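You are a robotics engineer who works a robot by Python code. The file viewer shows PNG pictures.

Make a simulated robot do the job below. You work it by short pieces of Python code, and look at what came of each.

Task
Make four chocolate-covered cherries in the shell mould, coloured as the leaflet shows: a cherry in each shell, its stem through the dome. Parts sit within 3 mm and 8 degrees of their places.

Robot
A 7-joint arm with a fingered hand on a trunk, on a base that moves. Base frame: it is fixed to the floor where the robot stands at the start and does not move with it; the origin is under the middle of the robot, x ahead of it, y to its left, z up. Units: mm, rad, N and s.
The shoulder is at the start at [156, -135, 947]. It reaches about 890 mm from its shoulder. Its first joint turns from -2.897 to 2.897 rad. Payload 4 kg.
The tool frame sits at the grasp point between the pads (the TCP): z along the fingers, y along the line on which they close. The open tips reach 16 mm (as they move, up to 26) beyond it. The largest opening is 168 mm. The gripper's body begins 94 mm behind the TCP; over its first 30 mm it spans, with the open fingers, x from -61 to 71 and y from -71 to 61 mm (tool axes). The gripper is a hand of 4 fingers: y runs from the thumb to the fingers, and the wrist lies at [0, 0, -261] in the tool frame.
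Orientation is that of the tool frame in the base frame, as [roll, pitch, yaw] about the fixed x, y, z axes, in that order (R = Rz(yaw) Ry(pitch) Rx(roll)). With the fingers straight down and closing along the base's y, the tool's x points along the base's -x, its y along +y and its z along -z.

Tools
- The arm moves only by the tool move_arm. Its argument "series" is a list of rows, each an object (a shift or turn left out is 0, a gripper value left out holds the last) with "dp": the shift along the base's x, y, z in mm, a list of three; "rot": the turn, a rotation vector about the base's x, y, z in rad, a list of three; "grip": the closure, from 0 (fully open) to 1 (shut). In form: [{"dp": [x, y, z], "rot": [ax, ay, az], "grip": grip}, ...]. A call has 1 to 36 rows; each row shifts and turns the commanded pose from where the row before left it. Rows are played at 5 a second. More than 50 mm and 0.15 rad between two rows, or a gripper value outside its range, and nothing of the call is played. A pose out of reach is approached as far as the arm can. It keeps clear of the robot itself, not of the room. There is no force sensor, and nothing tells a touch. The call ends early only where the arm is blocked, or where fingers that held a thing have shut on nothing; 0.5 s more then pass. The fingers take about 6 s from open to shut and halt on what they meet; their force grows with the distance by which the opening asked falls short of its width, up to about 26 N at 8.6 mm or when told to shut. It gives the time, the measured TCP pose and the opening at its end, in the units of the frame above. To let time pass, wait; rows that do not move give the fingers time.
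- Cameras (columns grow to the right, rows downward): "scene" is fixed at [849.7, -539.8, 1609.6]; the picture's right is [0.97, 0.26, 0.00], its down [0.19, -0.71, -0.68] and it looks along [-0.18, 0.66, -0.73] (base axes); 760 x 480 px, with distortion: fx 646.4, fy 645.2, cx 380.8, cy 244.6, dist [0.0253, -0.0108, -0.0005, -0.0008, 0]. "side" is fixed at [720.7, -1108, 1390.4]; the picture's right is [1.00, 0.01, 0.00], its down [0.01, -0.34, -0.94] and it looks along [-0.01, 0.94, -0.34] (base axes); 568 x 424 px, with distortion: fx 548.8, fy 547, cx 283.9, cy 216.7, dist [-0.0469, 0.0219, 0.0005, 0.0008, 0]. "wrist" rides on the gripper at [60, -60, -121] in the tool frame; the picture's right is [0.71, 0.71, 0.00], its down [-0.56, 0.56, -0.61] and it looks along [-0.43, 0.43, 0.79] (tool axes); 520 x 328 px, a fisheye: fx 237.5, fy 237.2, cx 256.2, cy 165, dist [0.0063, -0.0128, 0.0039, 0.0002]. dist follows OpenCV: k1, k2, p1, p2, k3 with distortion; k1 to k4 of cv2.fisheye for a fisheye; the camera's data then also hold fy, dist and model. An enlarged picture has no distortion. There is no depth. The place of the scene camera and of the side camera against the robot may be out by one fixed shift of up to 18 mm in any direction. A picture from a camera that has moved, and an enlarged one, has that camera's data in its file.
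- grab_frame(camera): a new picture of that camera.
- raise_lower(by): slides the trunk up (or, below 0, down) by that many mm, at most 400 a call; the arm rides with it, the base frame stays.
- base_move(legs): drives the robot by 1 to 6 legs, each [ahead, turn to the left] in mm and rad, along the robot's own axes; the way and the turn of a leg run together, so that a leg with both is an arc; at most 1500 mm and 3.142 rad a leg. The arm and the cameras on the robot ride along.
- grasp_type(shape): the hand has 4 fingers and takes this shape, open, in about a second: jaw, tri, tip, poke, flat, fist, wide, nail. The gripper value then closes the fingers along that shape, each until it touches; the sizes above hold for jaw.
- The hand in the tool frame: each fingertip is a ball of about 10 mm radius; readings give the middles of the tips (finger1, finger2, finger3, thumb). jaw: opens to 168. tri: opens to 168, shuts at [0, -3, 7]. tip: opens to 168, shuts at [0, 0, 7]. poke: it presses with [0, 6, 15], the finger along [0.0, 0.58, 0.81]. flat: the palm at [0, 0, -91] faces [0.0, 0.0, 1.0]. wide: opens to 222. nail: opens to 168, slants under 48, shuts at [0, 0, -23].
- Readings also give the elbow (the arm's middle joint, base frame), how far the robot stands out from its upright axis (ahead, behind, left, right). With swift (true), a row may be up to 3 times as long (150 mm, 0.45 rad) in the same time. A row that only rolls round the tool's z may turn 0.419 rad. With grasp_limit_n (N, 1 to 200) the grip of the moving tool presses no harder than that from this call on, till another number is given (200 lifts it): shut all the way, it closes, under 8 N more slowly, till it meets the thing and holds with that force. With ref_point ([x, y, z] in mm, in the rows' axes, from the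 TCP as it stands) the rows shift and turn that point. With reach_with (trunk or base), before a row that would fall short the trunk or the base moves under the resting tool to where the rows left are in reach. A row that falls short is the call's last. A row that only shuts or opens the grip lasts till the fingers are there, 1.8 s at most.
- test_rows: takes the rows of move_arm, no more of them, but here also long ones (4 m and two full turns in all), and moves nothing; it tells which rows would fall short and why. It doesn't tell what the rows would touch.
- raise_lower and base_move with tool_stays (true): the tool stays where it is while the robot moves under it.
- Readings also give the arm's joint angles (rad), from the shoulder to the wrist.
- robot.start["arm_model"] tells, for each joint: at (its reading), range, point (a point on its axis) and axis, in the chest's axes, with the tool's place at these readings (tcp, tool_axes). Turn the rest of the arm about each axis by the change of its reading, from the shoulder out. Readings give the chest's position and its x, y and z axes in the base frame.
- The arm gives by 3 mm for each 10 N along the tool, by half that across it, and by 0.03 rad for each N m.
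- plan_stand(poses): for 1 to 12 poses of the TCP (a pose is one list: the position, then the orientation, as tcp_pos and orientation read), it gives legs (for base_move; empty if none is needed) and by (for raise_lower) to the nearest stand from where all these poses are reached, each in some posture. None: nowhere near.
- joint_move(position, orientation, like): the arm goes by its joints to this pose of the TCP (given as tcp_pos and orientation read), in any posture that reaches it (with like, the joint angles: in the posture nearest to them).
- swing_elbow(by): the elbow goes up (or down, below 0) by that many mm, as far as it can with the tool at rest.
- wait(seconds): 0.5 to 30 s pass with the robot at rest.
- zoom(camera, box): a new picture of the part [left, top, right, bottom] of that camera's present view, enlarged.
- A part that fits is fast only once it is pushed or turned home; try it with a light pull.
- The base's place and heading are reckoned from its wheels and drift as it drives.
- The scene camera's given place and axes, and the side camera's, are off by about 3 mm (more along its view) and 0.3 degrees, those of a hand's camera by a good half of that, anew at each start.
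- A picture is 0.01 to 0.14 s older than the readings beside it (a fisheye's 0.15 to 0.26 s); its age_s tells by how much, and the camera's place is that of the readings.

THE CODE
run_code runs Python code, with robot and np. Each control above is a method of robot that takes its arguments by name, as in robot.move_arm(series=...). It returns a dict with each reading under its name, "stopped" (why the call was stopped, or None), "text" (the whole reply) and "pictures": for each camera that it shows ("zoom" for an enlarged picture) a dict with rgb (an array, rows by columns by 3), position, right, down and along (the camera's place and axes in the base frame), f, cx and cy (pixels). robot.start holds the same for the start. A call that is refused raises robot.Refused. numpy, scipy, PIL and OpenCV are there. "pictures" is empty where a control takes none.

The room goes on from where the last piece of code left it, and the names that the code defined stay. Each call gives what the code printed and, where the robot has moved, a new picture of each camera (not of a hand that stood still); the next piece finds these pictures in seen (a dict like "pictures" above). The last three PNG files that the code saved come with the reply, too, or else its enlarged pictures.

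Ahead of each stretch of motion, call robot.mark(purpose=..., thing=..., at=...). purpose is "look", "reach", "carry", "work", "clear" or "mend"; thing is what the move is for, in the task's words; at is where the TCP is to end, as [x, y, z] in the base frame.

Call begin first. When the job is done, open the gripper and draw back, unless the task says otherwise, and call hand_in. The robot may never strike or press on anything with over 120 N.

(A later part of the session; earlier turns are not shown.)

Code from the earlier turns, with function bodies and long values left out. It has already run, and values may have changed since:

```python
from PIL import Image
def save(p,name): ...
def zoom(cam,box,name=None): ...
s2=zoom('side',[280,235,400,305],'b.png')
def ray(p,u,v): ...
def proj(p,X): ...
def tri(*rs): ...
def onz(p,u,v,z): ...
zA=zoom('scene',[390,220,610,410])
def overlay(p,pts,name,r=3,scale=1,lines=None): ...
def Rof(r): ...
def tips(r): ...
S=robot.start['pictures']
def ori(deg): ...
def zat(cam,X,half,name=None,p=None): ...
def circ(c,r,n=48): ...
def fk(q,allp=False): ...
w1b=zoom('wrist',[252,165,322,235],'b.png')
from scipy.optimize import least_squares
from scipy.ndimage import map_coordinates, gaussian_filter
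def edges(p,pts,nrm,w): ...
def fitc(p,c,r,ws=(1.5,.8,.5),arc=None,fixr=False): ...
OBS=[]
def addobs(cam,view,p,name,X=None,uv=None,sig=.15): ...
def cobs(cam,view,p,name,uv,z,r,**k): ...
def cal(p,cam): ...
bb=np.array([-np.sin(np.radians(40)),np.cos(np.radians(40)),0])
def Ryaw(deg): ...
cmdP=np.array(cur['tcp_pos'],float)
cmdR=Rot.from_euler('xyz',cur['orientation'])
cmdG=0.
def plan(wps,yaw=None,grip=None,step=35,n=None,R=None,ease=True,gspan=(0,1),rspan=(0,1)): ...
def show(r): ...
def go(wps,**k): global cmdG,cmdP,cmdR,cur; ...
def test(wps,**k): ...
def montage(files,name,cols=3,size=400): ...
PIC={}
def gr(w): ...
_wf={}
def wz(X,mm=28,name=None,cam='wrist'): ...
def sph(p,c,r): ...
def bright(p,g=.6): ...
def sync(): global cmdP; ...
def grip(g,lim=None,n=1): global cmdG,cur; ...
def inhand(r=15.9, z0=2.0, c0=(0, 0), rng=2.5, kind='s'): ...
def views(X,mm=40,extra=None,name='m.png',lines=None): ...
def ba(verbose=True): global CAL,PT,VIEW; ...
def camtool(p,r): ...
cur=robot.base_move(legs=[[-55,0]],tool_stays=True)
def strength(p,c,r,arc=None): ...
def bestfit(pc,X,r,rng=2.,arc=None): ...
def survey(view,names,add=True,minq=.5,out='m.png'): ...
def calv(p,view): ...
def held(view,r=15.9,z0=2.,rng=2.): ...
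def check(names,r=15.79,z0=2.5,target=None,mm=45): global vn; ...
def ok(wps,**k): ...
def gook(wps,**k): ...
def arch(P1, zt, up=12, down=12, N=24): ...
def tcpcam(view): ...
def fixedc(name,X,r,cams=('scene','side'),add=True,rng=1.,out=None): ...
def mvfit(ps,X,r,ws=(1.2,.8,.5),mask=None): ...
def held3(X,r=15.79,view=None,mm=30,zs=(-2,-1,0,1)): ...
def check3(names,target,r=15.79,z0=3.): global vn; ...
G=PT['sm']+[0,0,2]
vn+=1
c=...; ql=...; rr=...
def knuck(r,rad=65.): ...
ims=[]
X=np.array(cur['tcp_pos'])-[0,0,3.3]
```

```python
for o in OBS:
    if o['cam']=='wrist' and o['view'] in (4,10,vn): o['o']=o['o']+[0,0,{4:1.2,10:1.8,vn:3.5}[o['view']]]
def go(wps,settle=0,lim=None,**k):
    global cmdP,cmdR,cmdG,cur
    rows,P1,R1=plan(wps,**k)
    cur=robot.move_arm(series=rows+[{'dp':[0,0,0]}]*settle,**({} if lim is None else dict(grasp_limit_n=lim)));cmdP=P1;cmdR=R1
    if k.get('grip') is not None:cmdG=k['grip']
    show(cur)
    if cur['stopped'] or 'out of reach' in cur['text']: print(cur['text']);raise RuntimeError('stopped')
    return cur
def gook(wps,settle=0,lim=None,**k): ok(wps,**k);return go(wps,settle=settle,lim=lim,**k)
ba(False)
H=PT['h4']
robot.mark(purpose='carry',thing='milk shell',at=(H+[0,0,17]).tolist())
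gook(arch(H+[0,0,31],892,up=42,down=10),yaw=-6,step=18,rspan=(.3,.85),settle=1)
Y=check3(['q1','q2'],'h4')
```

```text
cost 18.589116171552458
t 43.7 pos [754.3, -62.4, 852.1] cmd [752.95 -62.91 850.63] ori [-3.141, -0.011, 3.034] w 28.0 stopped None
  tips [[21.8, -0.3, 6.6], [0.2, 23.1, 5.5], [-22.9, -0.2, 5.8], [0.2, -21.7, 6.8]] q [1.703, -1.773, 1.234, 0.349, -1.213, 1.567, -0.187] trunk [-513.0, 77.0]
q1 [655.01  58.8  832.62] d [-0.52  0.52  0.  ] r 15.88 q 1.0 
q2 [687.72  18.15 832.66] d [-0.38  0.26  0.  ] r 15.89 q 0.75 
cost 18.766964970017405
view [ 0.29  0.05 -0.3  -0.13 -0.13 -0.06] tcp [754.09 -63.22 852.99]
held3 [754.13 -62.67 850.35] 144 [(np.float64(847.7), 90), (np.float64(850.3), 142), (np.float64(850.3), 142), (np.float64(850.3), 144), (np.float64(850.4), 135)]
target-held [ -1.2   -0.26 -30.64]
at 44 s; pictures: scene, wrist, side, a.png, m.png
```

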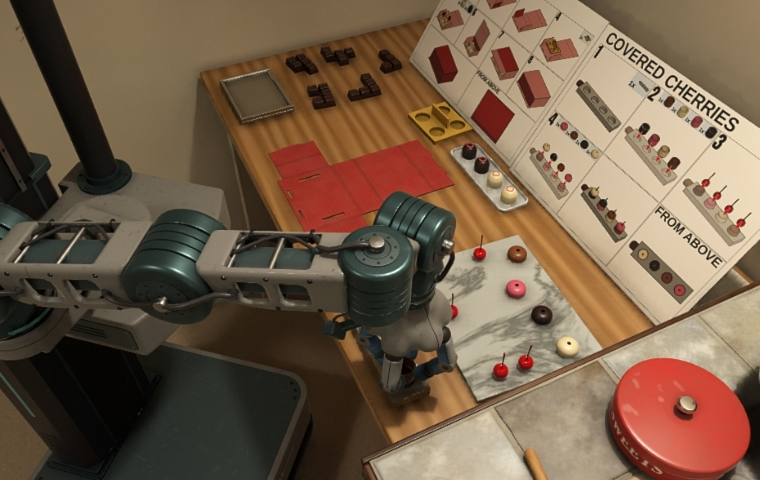

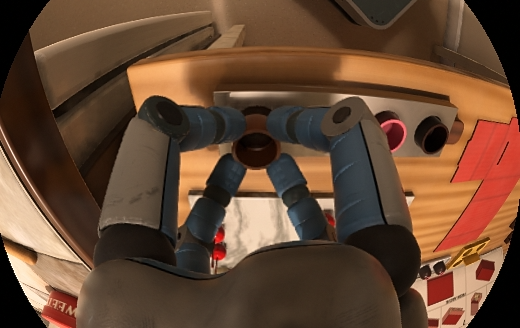

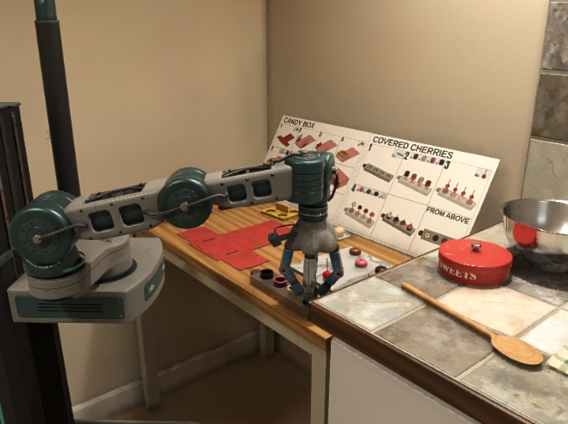

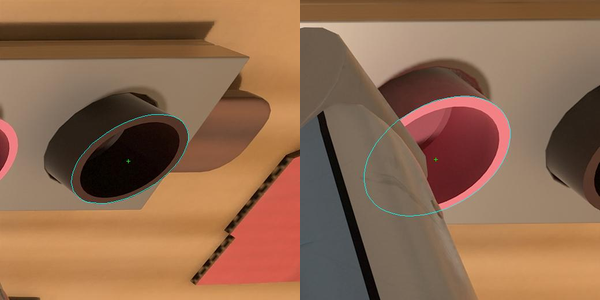

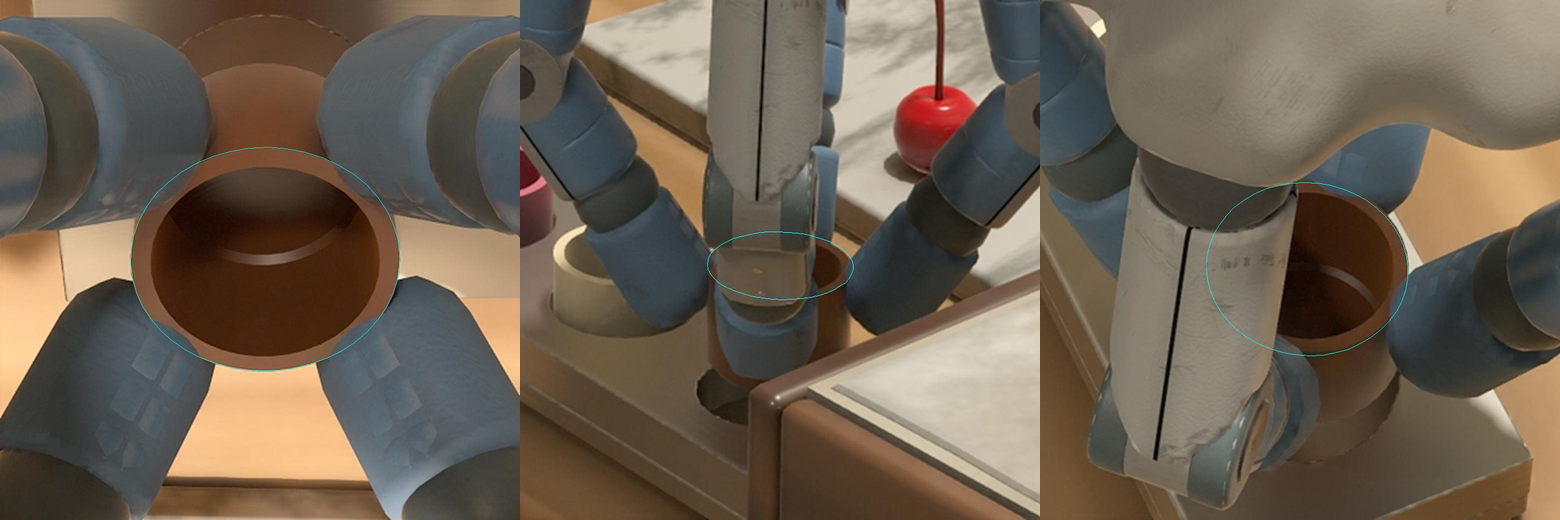

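```python
d=PT['h4']-Y;P0=cmdP.copy()
gook([P0+[d[0],d[1],-3],P0+[d[0],d[1],-14.2]],step=4)
robot.mark(purpose='clear',thing='milk shell',at=(cmdP+[0,0,25]).tolist())
grip(gr(44))
zAc=cal(zA,'scene');s2c=cal(s2,'side');w1c=calv(w1b,1)
CH={}
CH[1]=(tri(ray(zAc,329,86),ray(s2c,250,131))[0],tri(ray(zAc,335,39),ray(s2c,250,56))[0])
CH[2]=(tri(ray(zAc,257,232),ray(s2c,220,234))[0],tri(ray(zAc,261,185),ray(s2c,221,154))[0])
CH[3]=(tri(ray(zAc,382,381),ray(w1c,144,138))[0],tri(ray(zAc,391,335),ray(w1c,157,245))[0])
CH[4]=(tri(ray(zAc,445,359),ray(w1c,118,230))[0],tri(ray(zAc,460,315),ray(w1c,124,341))[0])
ims=[];CP={}
for k in (1,2,3,4):
    print(k,*CH[k])
for k,cam in [(1,'side'),(1,'scene'),(2,'side'),(3,'scene'),(4,'scene')]:
    b,t=CH[k];p=cal(wz((b+t)/2-[0,0,4],40,cam=cam),cam);CP[k,cam]=p
    overlay(bright(p,.8),[b,t]+[[b[0],b[1],z] for z in (810,830,840,845,850,855)],'_t.jpg',scale=2,r=5);im=Image.open('_t.jpg').copy();w,h=im.size;ims.append(im.crop((w//2-h//4,0,w//2+h//4,h)))
montage(ims,'m.png',cols=5,size=340)
```

```text
t 44.9 pos [752.7, -63.1, 836.8] cmd [751.74 -63.16 836.43] ori [-3.141, -0.011, 3.034] w 28.0 stopped None
  tips [[21.8, -0.3, 6.6], [0.2, 23.1, 5.5], [-22.9, -0.2, 5.8], [0.2, -21.7, 6.8]] q [1.723, -1.789, 1.29, 0.295, -1.222, 1.567, -0.18] trunk [-513.0, 77.0]
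t 45.9 pos [752.6, -63.0, 837.0] cmd [751.74 -63.16 836.43] ori [-3.141, -0.011, 3.034] w 44.8 stopped None
  tips [[31.3, 0.1, 6.0], [-0.8, 30.9, 7.2], [-31.6, 1.0, 6.6], [0.1, -31.5, 6.4]] q [1.723, -1.789, 1.288, 0.295, -1.222, 1.567, -0.18] trunk [-513.0, 77.0]
1 [819.   195.2  820.32] [817.75 194.86 864.45]
2 [795.93  66.51 820.61] [794.95  67.45 863.83]
3 [882.78 -16.41 819.74] [881.48 -15.99 864.29]
4 [915.01   6.41 820.29] [915.92   6.92 864.01]
at 46 s; pictures: scene, wrist, side, m.png
```

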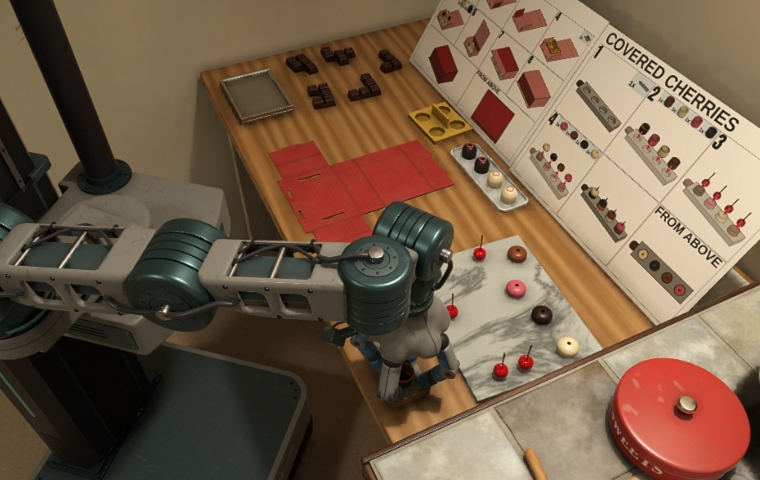

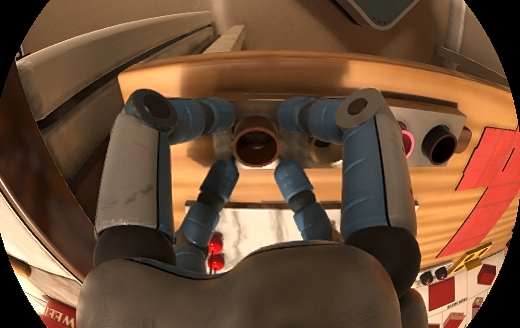

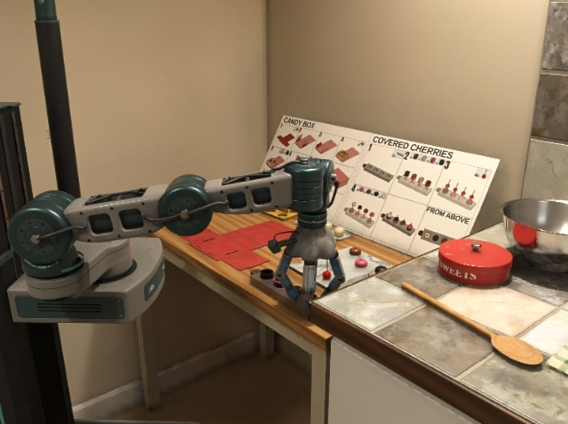

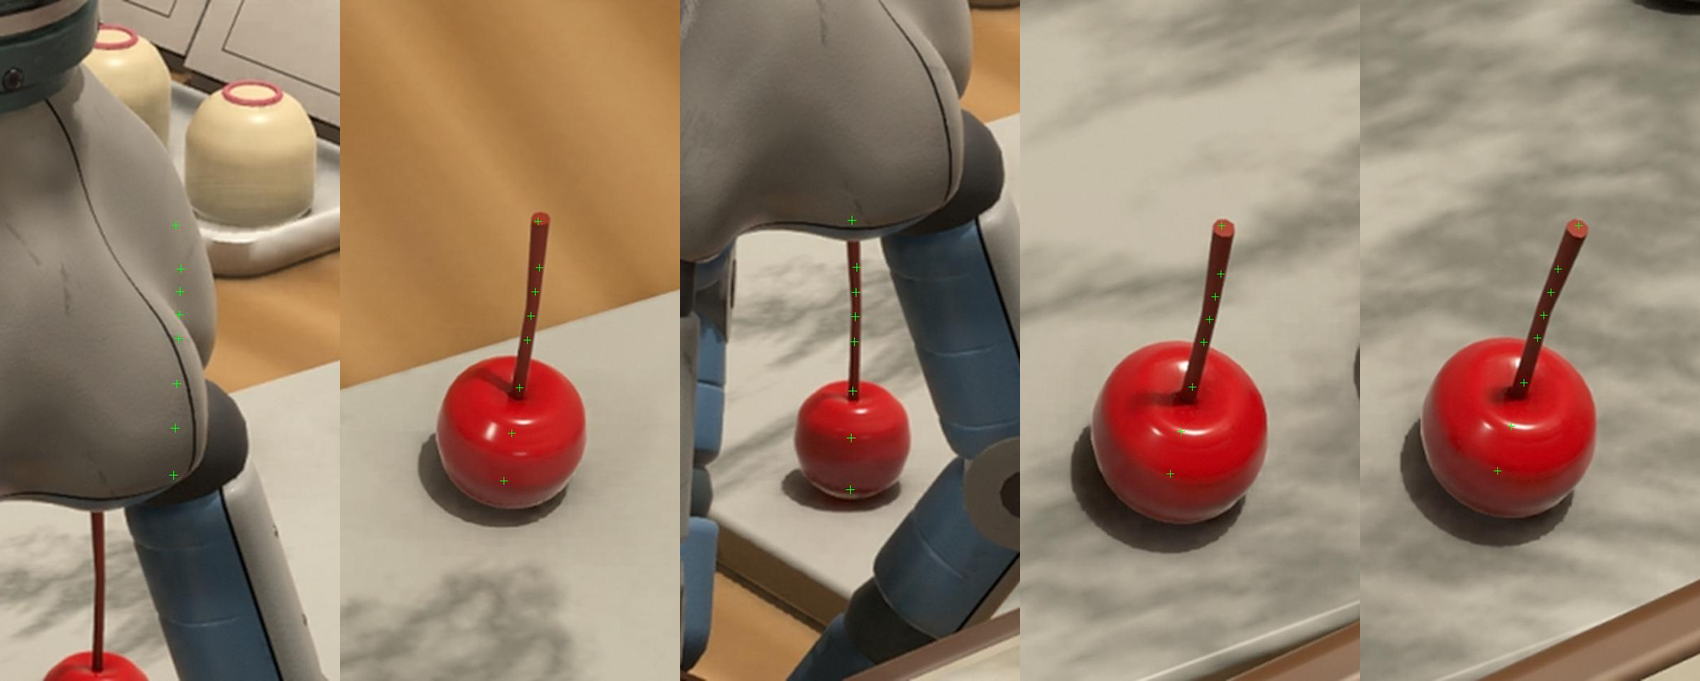

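```python
vn+=1;PT['q4']=PT['h4']+[0,0,13];survey(vn,['q4','q1'],out=None)
G=np.array([795.9,66.7,856.5])
robot.mark(purpose='reach',thing='cherry',at=G.tolist())
gook(arch(G,892,up=25,down=22),grip=gr(16),gspan=(.15,1),step=18,settle=1)
fixedc('q4',PT['h4']+[0,0,13.0],15.79,cams=('scene',));ba(False);print(PT['q4']-PT['h4'])
views(G-[0,0,16],42)
```

```text
q4 [751.61 -63.03 832.71] d [-1.31 -0.1   0.  ] r 15.77 q 0.93 
q1 [654.33  56.83 832.7 ] d [-1.18 -1.44  0.  ] r 15.75 q 0.98 
t 48.7 pos [796.3, 68.4, 856.8] cmd [795.9  66.7 856.5] ori [-3.141, -0.011, 3.034] w 15.9 stopped None
  tips [[17.3, 0.2, 6.6], [-0.1, 17.2, 6.5], [-17.7, -0.1, 6.2], [-0.2, -16.9, 8.1]] q [1.267, -1.606, 1.211, 0.374, -0.969, 1.564, -0.161] trunk [-513.0, 77.0]
  scene q4 [752.96 -61.91 832.71] 15.78 0.98
cost 19.818301485277868
[ 0.03  0.94 13.13]
at 49 s; pictures: scene, wrist, side, m.png
```

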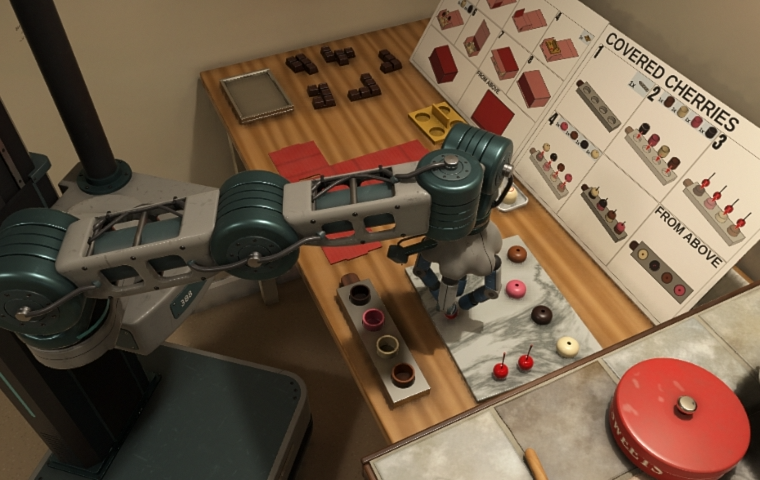

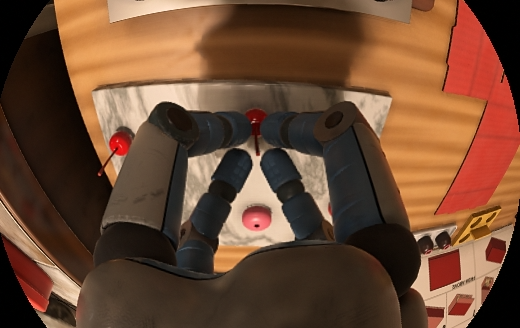

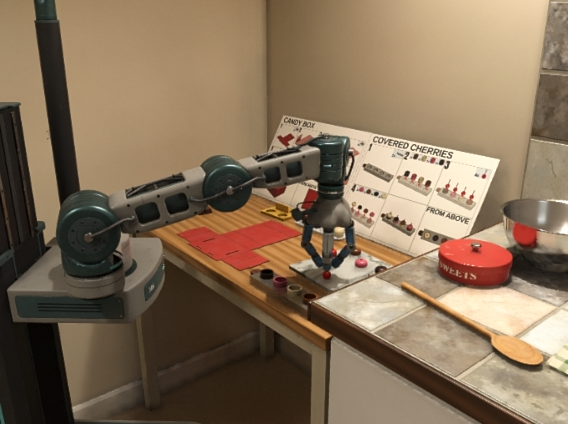

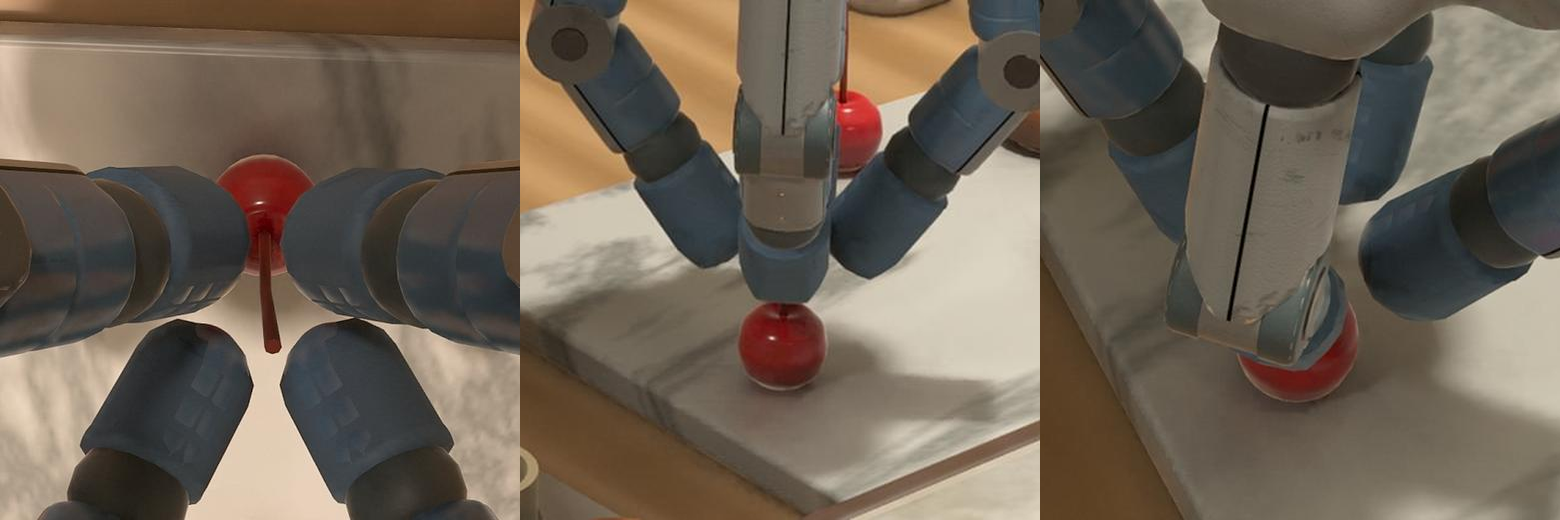

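```python
grip(1,4)
views(G-[0,0,16],36)
```

```text
t 50.0 pos [796.4, 68.4, 857.0] cmd [795.9  66.7 856.5] ori [-3.141, -0.011, 3.034] w 0.0 stopped None
  tips [[8.4, -0.3, 6.7], [-0.4, 9.9, 6.7], [-9.1, 0.7, 6.9], [-0.1, -6.6, 7.3]] q [1.267, -1.606, 1.211, 0.375, -0.97, 1.564, -0.161] trunk [-513.0, 77.0]
at 50 s; pictures: scene, wrist, side, m.png
```

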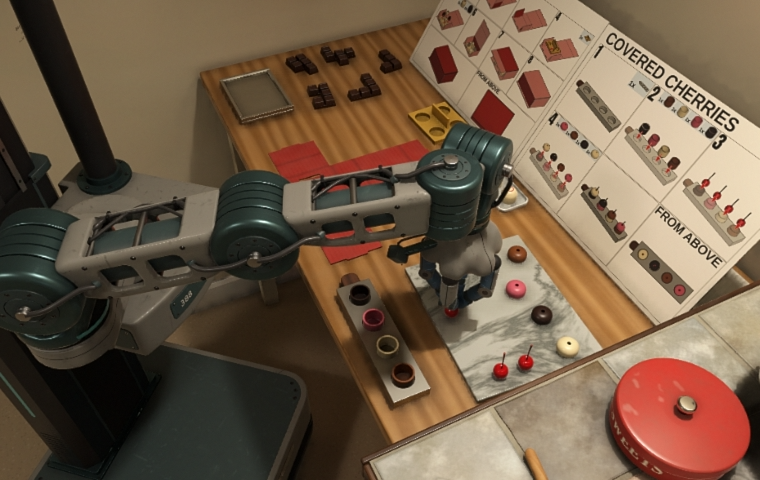

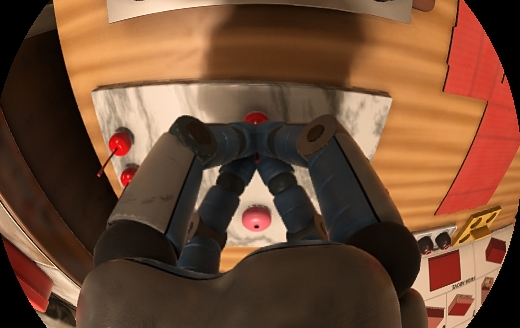

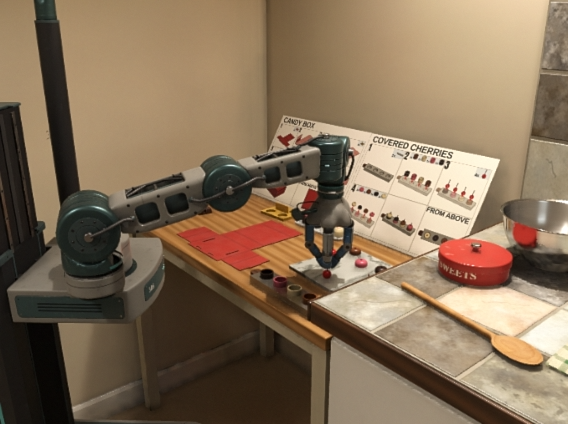

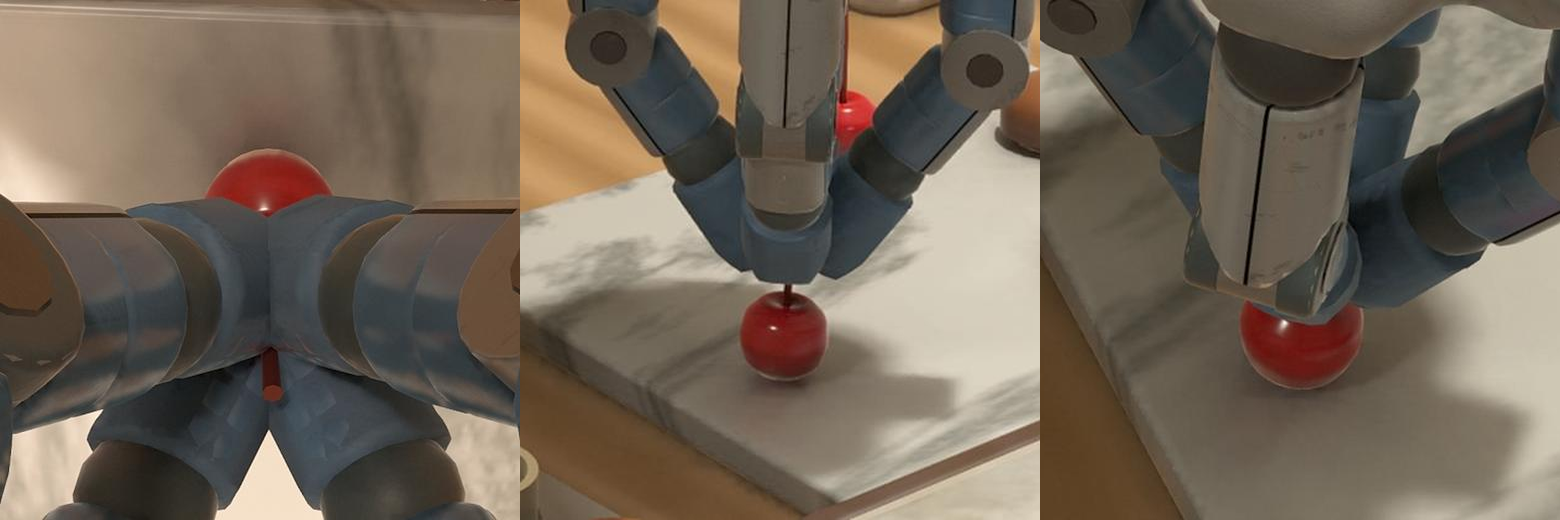

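```python
def redfit(p,X,r=10.6):
    im=gaussian_filter(np.asarray(p['rgb'],float),(.7,.7,0));red=im[...,0]/(im.sum(2)+6)
    u=proj(p,X)[0];X=np.array(X,float)
    d=X-p['position'];L=np.linalg.norm(d);d/=L;a=np.cross(d,[0,0,1.]);a/=np.linalg.norm(a);b=np.cross(d,a)
    t=np.linspace(0,2*np.pi,120,endpoint=False);e=a*np.cos(t)[:,None]+b*np.sin(t)[:,None]
    off=np.zeros(2)
    for w in (5,2.5,1.2):
        C=X+a*off[0]+b*off[1];s=np.arange(r-w,r+w,.05);pts=[]
        for i in range(len(t)):
            q=proj(p,C+s[:,None]*e[i]);v=map_coordinates(red,[q[:,1],q[:,0]],order=1,mode='nearest')
            bl=map_coordinates(im[...,2]-im[...,0],[q[:,1],q[:,0]],order=1,mode='nearest')
            g=-np.gradient(gaussian_filter(v,3));k=g.argmax()
            if 3<k<len(s)-4 and v[max(0,k-16)]>.55 and v[min(len(s)-1,k+14)]<.56 and bl[min(len(s)-1,k+14)]<-3 and g[k]>.004: pts.append(off+s[k]*np.array([np.cos(t[i]),np.sin(t[i])]))
        pts=np.array(pts)
        if len(pts)<8:return None,0
        off=least_squares(lambda o:np.linalg.norm(pts-o,axis=1)-r,off,loss='soft_l1',f_scale=.3).x
    return X+a*off[0]+b*off[1],len(pts)
def cherry(X,view,cams=('wrist','side','scene'),mm=34,tgt=None):
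    rs=[];ps=[];A=[];B=[]
    for cam in ('wrist','side','scene'):
        p=wz(X+[0,0,4],mm,cam=cam);p=calv(p,view) if cam=='wrist' else cal(p,cam)
        c,n=redfit(p,X) if cam in cams else (None,0);ps.append((p,c));print(' ',cam,c,n)
        if c is not None:
            d=c-p['position'];d/=np.linalg.norm(d);rs.append((p['position'],d));nn=np.array([-d[1],d[0]]);nn/=np.linalg.norm(nn);A.append(nn);B.append(nn@c[:2])
    Y,e=tri(*rs);xy=np.linalg.lstsq(np.array(A),np.array(B),rcond=None)[0]
    print('cherry',Y,np.round(e,2),'azimuth only',xy)
    ims=[]
    for p,c in ps:
        overlay(bright(p,.7),[Y],'_t.jpg',scale=2,lines=([sph(p,c,10.6)] if c is not None else [])+([circ(PT[tgt],15.79)] if tgt else []));im=Image.open('_t.jpg').copy();w,h=im.size;ims.append(im.crop(((w-h)//2,0,(w+h)//2,h)))
    montage(ims,'m.png',size=520);return Y,xy
vn+=1;survey(vn,['dp'],out=None);ba(False);print(tcpcam(vn));Y0,_=cherry(CH[2][0],vn)
Q=PT['q1'].copy()
robot.mark(purpose='carry',thing='cherry',at=[Q[0],Q[1],856.])
gook(arch([Q[0],Q[1],883],892,up=15,down=3),step=18,settle=1)
vn+=1;survey(vn,['q3','q4'],out='a.png');ba(False);print(VIEW[vn],tcpcam(vn))
Y,xy=cherry(tcpcam(vn)-[0,0,37],vn,tgt='q1');print(PT['q1'])
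```

```text
dp [884.77 139.21 828.11] d [-0.25  0.25  0.  ] r 2.86 q 1.0 
cost 19.86452341333121
[797.24  67.39 857.79]
  wrist [797.12  68.49 821.73] 43
  side [796.35  67.51 822.72] 90
  scene [796.31  69.16 822.61] 64
cherry [796.49  68.42 822.7 ] [0.35 0.39 0.56] azimuth only [796.4   67.89]
t 52.7 pos [656.2, 58.2, 884.6] cmd [655.41  58.26 883.  ] ori [-3.141, -0.011, 3.034] w 0.0 stopped None
  tips [[8.4, -0.3, 6.7], [0.7, 9.4, 8.1], [-9.1, 0.7, 6.9], [-0.1, -6.6, 7.3]] q [2.03, -2.323, 1.124, 0.459, -1.26, 1.566, 0.086] trunk [-513.0, 77.0]
q3 [719.88 -24.02 832.73] d [-0.26 -0.91  0.  ] r 15.8 q 1.0 
q4 [752.46 -62.83 832.78] d [-0.39 -0.79  0.  ] r 15.77 q 0.97 
cost 20.19890068847231
[ 0.22  0.69  0.05  0.18 -0.09  0.18] [656.72  58.56 884.21]
  wrist [656.12  59.   847.1 ] 44
  side [655.83  58.87 847.96] 82
  scene [656.1   58.64 847.42] 39
cherry [655.94  58.67 847.81] [0.14 0.25 0.34] azimuth only [655.93  58.88]
[655.38  58.19 832.68]
at 53 s; pictures: scene, wrist, side, a.png, m.png
```

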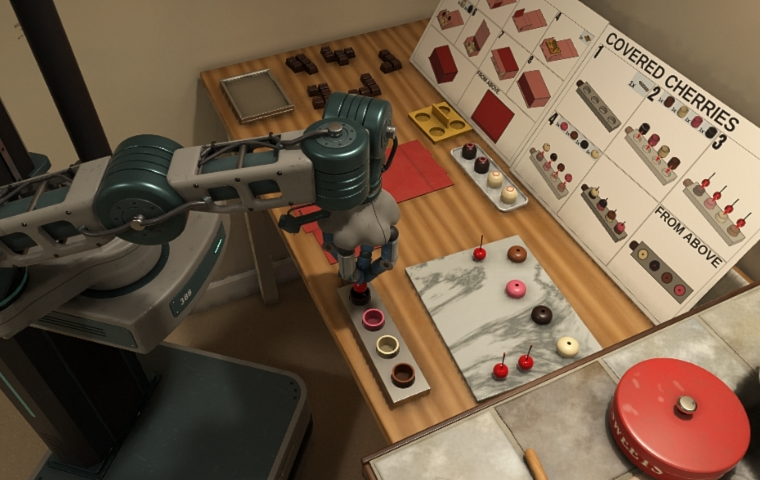

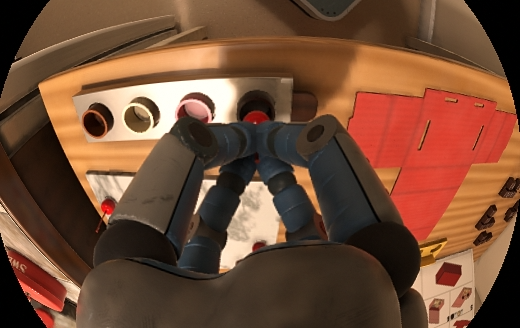

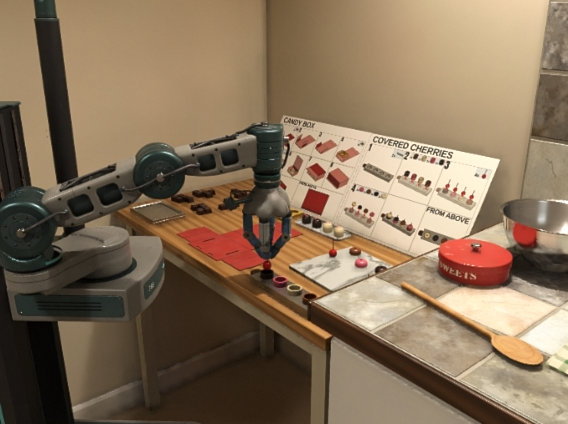

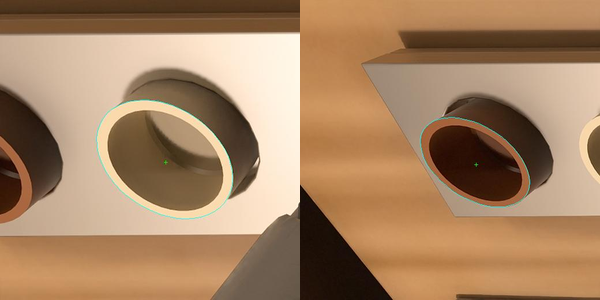

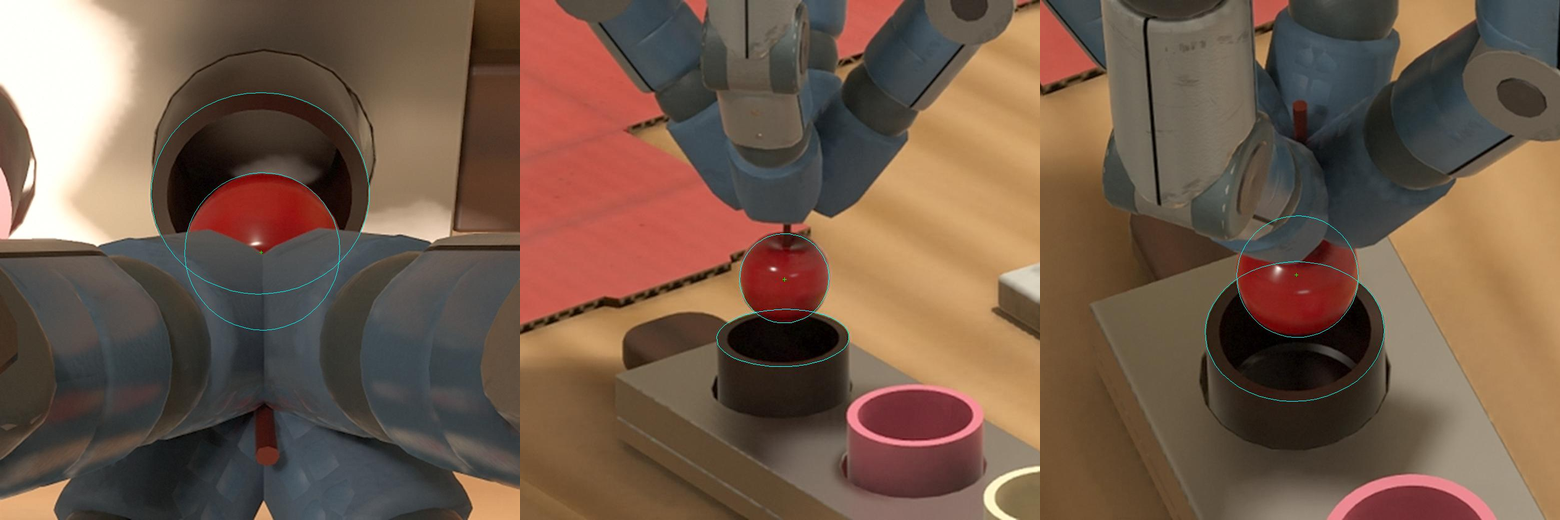

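```python
p1=cal(wz(CH[1][0],30,cam='side'),'side');p2=cal(wz(CH[1][0],30,cam='scene'),'scene')
rs=[]
for p in (p1,p2):
    c,n=redfit(p,CH[1][0]);d=c-p['position'];rs.append((p['position'],d/np.linalg.norm(d)))
C1=tri(*rs)[0];print('standing cherry',C1)
ZC=C1[2]-PT['q1'][2]
def putcherry(q,Y,xy):
    d=PT[q]+[0,0,ZC]-np.array([(Y[0]+xy[0])/2,(Y[1]+xy[1])/2,Y[2]]);print(d);P0=cmdP.copy()
    gook([P0+[d[0],d[1],-4],P0+d],step=6)
    robot.mark(purpose='clear',thing='cherry',at=(cmdP+[0,0,30]).tolist())
    grip(gr(18))
putcherry('q1',Y,xy)
views(PT['q1']+[0,0,8],36,extra=[PT['q1']+[0,0,31.3]])
```

```text
standing cherry [818.68 196.2  820.17]
[ -0.56  -0.59 -27.63]
t 54.2 pos [655.1, 57.7, 857.5] cmd [654.85  57.67 855.37] ori [-3.141, -0.011, 3.034] w 0.0 stopped None
  tips [[6.9, 0.6, 7.1], [-0.3, 9.4, 7.2], [-10.3, -0.6, 7.2], [-0.1, -6.6, 7.3]] q [2.079, -2.36, 1.232, 0.351, -1.297, 1.566, 0.108] trunk [-513.0, 77.0]
t 55.3 pos [655.1, 57.7, 857.3] cmd [654.85  57.67 855.37] ori [-3.141, -0.011, 3.034] w 19.5 stopped None
  tips [[18.3, -0.9, 6.1], [-0.6, 19.3, 7.1], [-18.8, 0.5, 6.9], [-0.4, -19.0, 6.6]] q [2.079, -2.36, 1.232, 0.351, -1.297, 1.566, 0.108] trunk [-513.0, 77.0]
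at 55 s; pictures: scene, wrist, side, m.png
```

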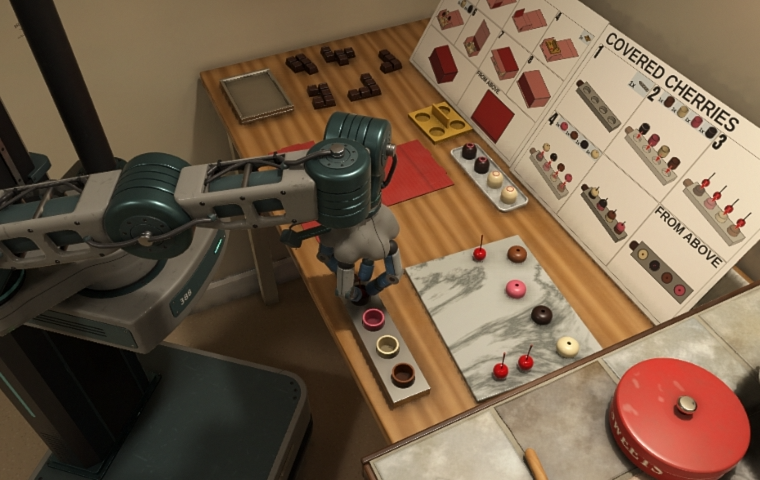

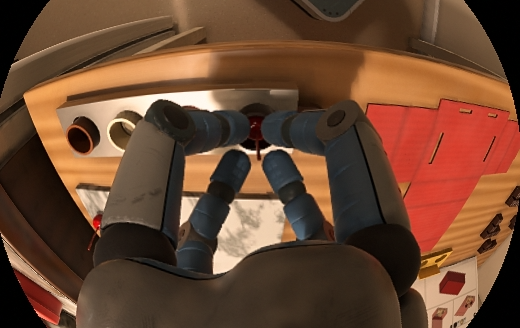

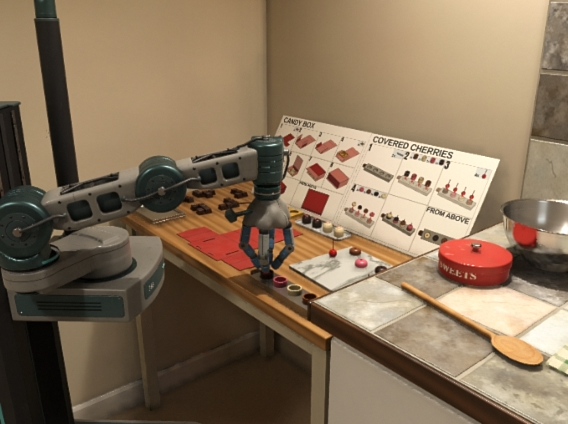

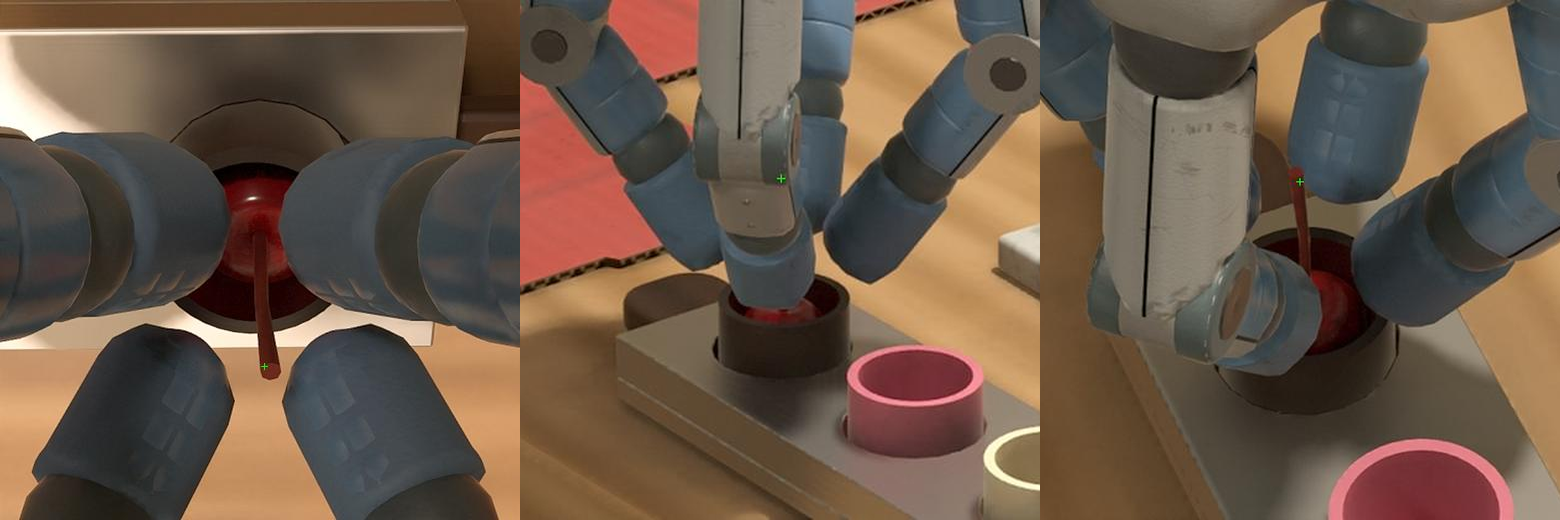

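```python
G=np.array([818.3,195.3,856.5])
robot.mark(purpose='reach',thing='cherry',at=G.tolist())
gook(arch(G,896,up=28,down=26),step=18,settle=1)
views(G-[0,0,16],42)
```

```text
t 59.0 pos [817.2, 197.1, 856.0] cmd [818.3 195.3 856.5] ori [-3.141, -0.011, 3.034] w 19.5 stopped None
  tips [[18.3, -0.9, 6.1], [-0.6, 19.3, 7.1], [-18.8, 0.5, 6.9], [0.9, -19.0, 7.0]] q [0.834, -1.395, 1.223, 0.367, -0.703, 1.559, -0.204] trunk [-513.0, 77.0]
at 59 s; pictures: scene, wrist, side, m.png
```

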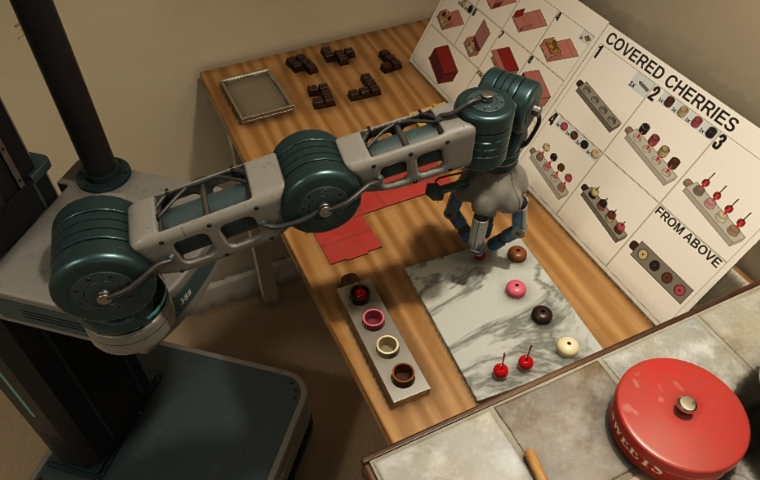

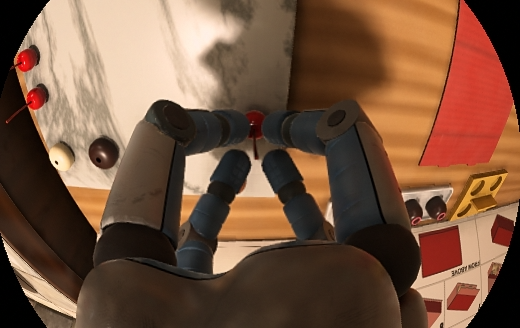

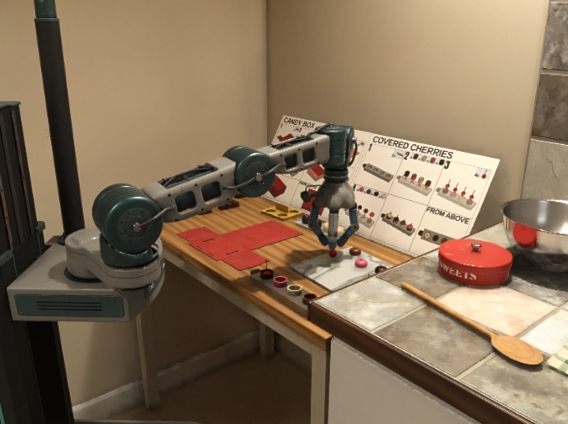

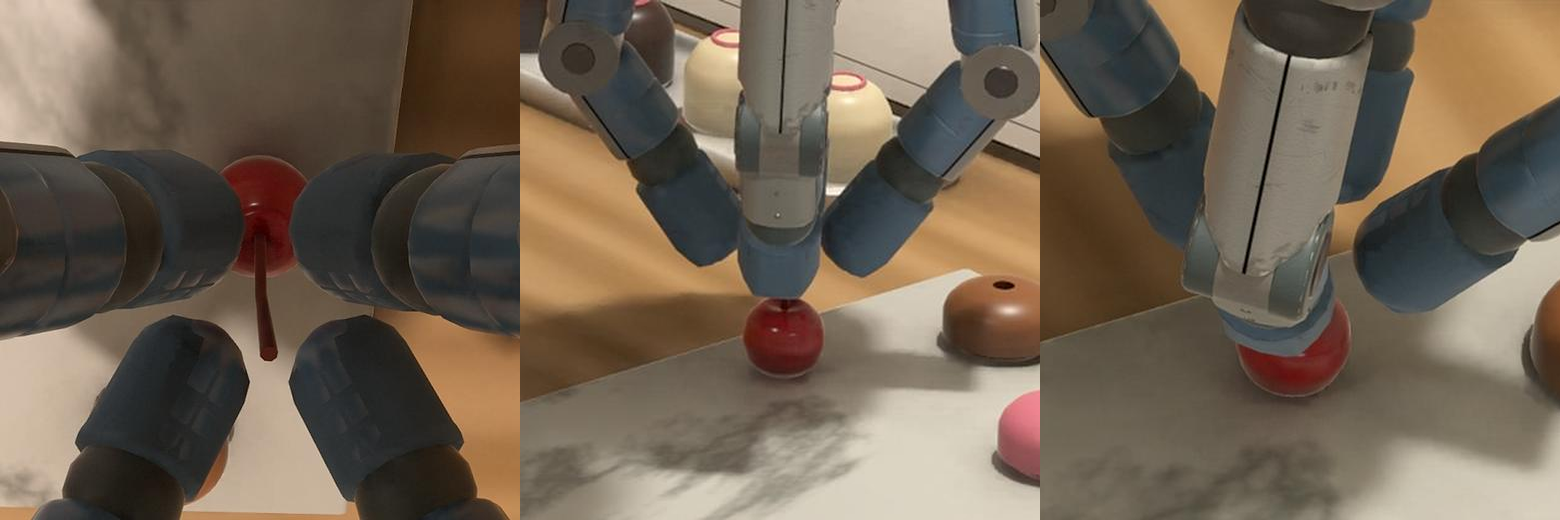

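```python
def carrycherry(q,marks,zt=892,cams=('wrist','side','scene'),**k):
    global vn
    grip(1,4)
    Q=PT[q].copy()
    robot.mark(purpose='carry',thing='cherry',at=[Q[0],Q[1],856.])
    gook(arch([Q[0]-.4,Q[1]-.5,883],zt,up=15,down=3),step=18,settle=1,**k)
    vn+=1;survey(vn,marks,out='a.png');ba(False);print(VIEW[vn],tcpcam(vn))
    Y,xy=cherry(tcpcam(vn)-[0,0,36],vn,tgt=q,cams=cams);print(PT[q]);return Y,xy
Y,xy=carrycherry('q2',['q4','q3'])
```

```text
t 60.3 pos [817.4, 196.9, 856.3] cmd [818.3 195.3 856.5] ori [-3.141, -0.011, 3.034] w 0.1 stopped None
  tips [[9.9, 0.1, 7.0], [0.1, 8.6, 8.3], [-6.9, 0.0, 7.0], [-0.5, -8.4, 6.9]] q [0.834, -1.395, 1.222, 0.367, -0.703, 1.559, -0.204] trunk [-513.0, 77.0]
t 64.0 pos [687.5, 17.7, 884.5] cmd [687.56  17.25 883.  ] ori [-3.141, -0.011, 3.034] w 0.1 stopped None
  tips [[10.7, 0.7, 8.2], [0.1, 8.6, 8.3], [-6.9, 0.0, 7.0], [0.4, -8.0, 7.6]] q [1.927, -2.145, 1.124, 0.459, -1.241, 1.566, -0.007] trunk [-513.0, 77.0]
q4 [753.48 -62.46 832.76] d [ 0.66 -0.4   0.  ] r 15.85 q 0.97 
q3 [720.64 -23.49 832.81] d [ 0.51 -0.27  0.  ] r 15.86 q 0.68 
cost 20.35029513884989
[-0.25  0.21 -0.31  0.09  0.15  0.03] [687.71  17.29 884.4 ]
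  wrist [685.79  18.18 847.91] 25
  side [685.96  17.69 849.31] 92
  scene [687.03  16.56 848.01] 30
cherry [686.18  17.65 848.33] [0.67 0.92 1.32] azimuth only [686.2   18.63]
[687.98  17.72 832.75]
at 64 s; pictures: scene, wrist, side, a.png, m.png
```

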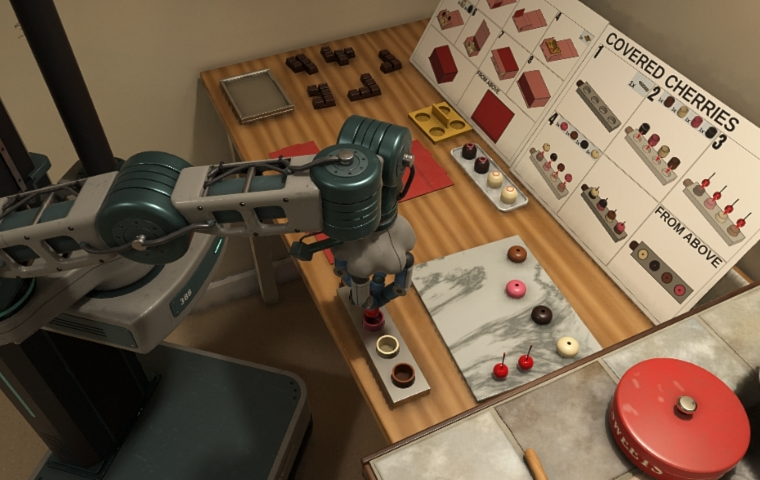

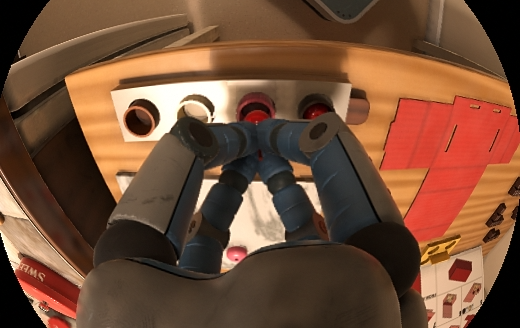

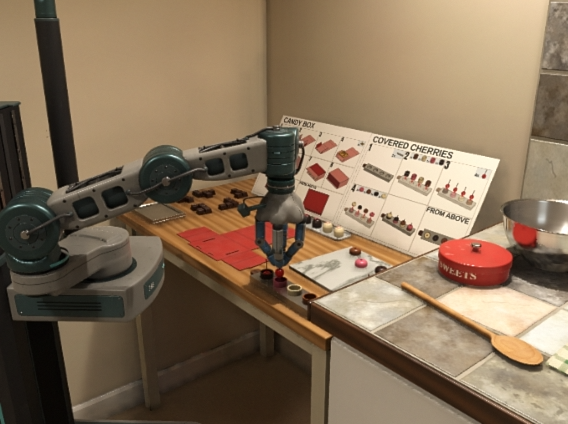

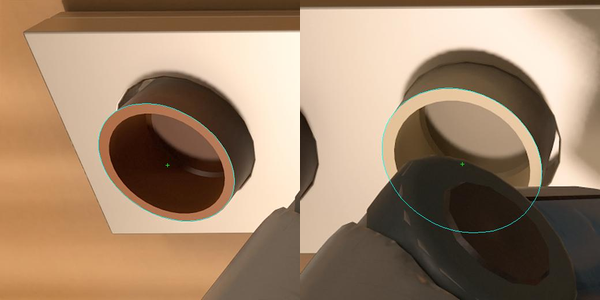

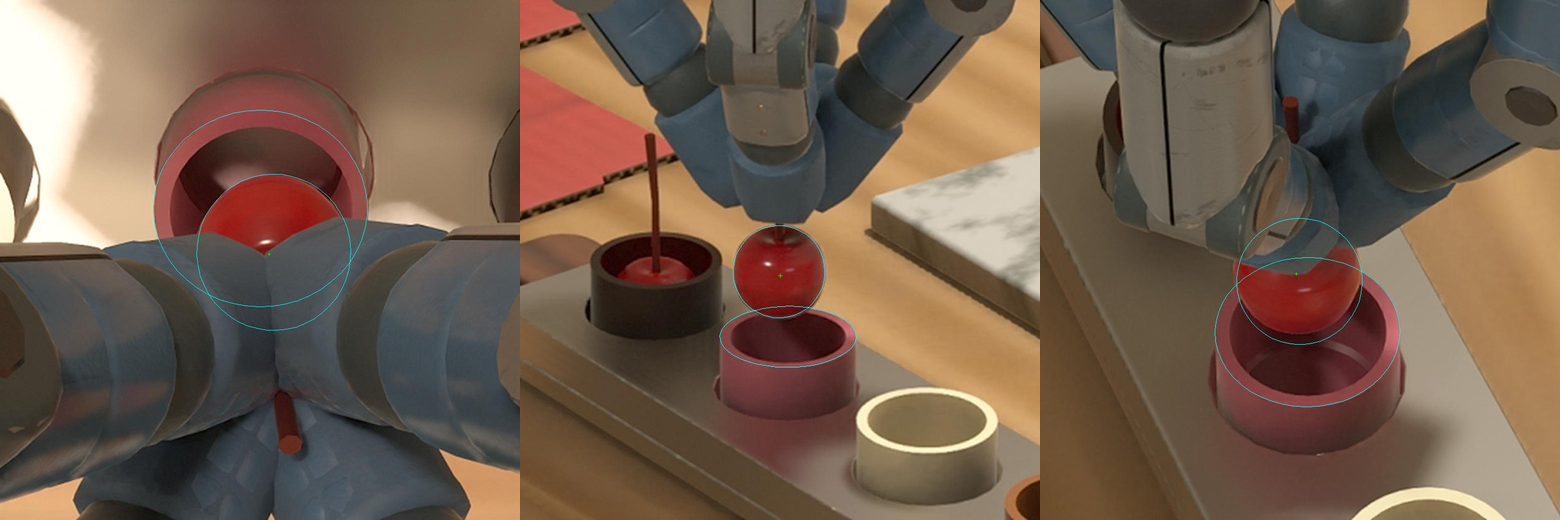

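```python
Y,xy=cherry(Y,vn,tgt='q2',cams=('wrist','side'))
Y=np.array([xy[0],xy[1],848.9])
putcherry('q2',Y,xy)
views(PT['q2']+[0,0,8],36,extra=[PT['q2']+[0,0,31.3]])
# counter edge check
aa=np.array([np.cos(np.radians(40)),np.sin(np.radians(40)),0])
def edge(b,z): return [aa*a+bb*b+[0,0,z] for a in np.linspace(420,900,30)]
p=cal(zoom('side',[300,250,420,340]),'side');overlay(p,None,'a.png',scale=2,lines=[edge(-651,911)])
p=calv(S['wrist'],0);overlay(bright(p),None,'_t.jpg',scale=5,lines=[edge(-651,911)])
p=cal(_wf['p'],'wrist');overlay(bright(p),None,'b.png',scale=3,lines=[edge(-651,911),edge(-651,880)])
```

```text
wrist [685.6   18.18 848.28] 25
  side [685.98  18.04 849.15] 94
  scene None 0
cherry [685.68  18.08 848.95] [0.34 0.34] azimuth only [685.97  18.5 ]
[  2.01  -0.78 -28.65]
t 65.5 pos [689.7, 16.6, 856.5] cmd [689.57  16.47 854.35] ori [-3.141, -0.011, 3.034] w 0.1 stopped None
  tips [[10.7, 0.7, 8.2], [0.1, 8.6, 8.3], [-6.9, 0.0, 7.0], [0.4, -8.0, 7.6]] q [1.962, -2.168, 1.234, 0.349, -1.265, 1.566, 0.003] trunk [-513.0, 77.0]
t 66.7 pos [689.7, 16.6, 856.1] cmd [689.57  16.47 854.35] ori [-3.141, -0.011, 3.034] w 19.3 stopped None
  tips [[18.7, -0.2, 6.9], [-0.4, 19.1, 7.3], [-17.7, -0.5, 6.2], [0.0, -19.6, 6.4]] q [1.962, -2.168, 1.236, 0.349, -1.265, 1.566, 0.003] trunk [-513.0, 77.0]
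at 67 s; pictures: scene, wrist, side, m.png, a.png, b.png
```

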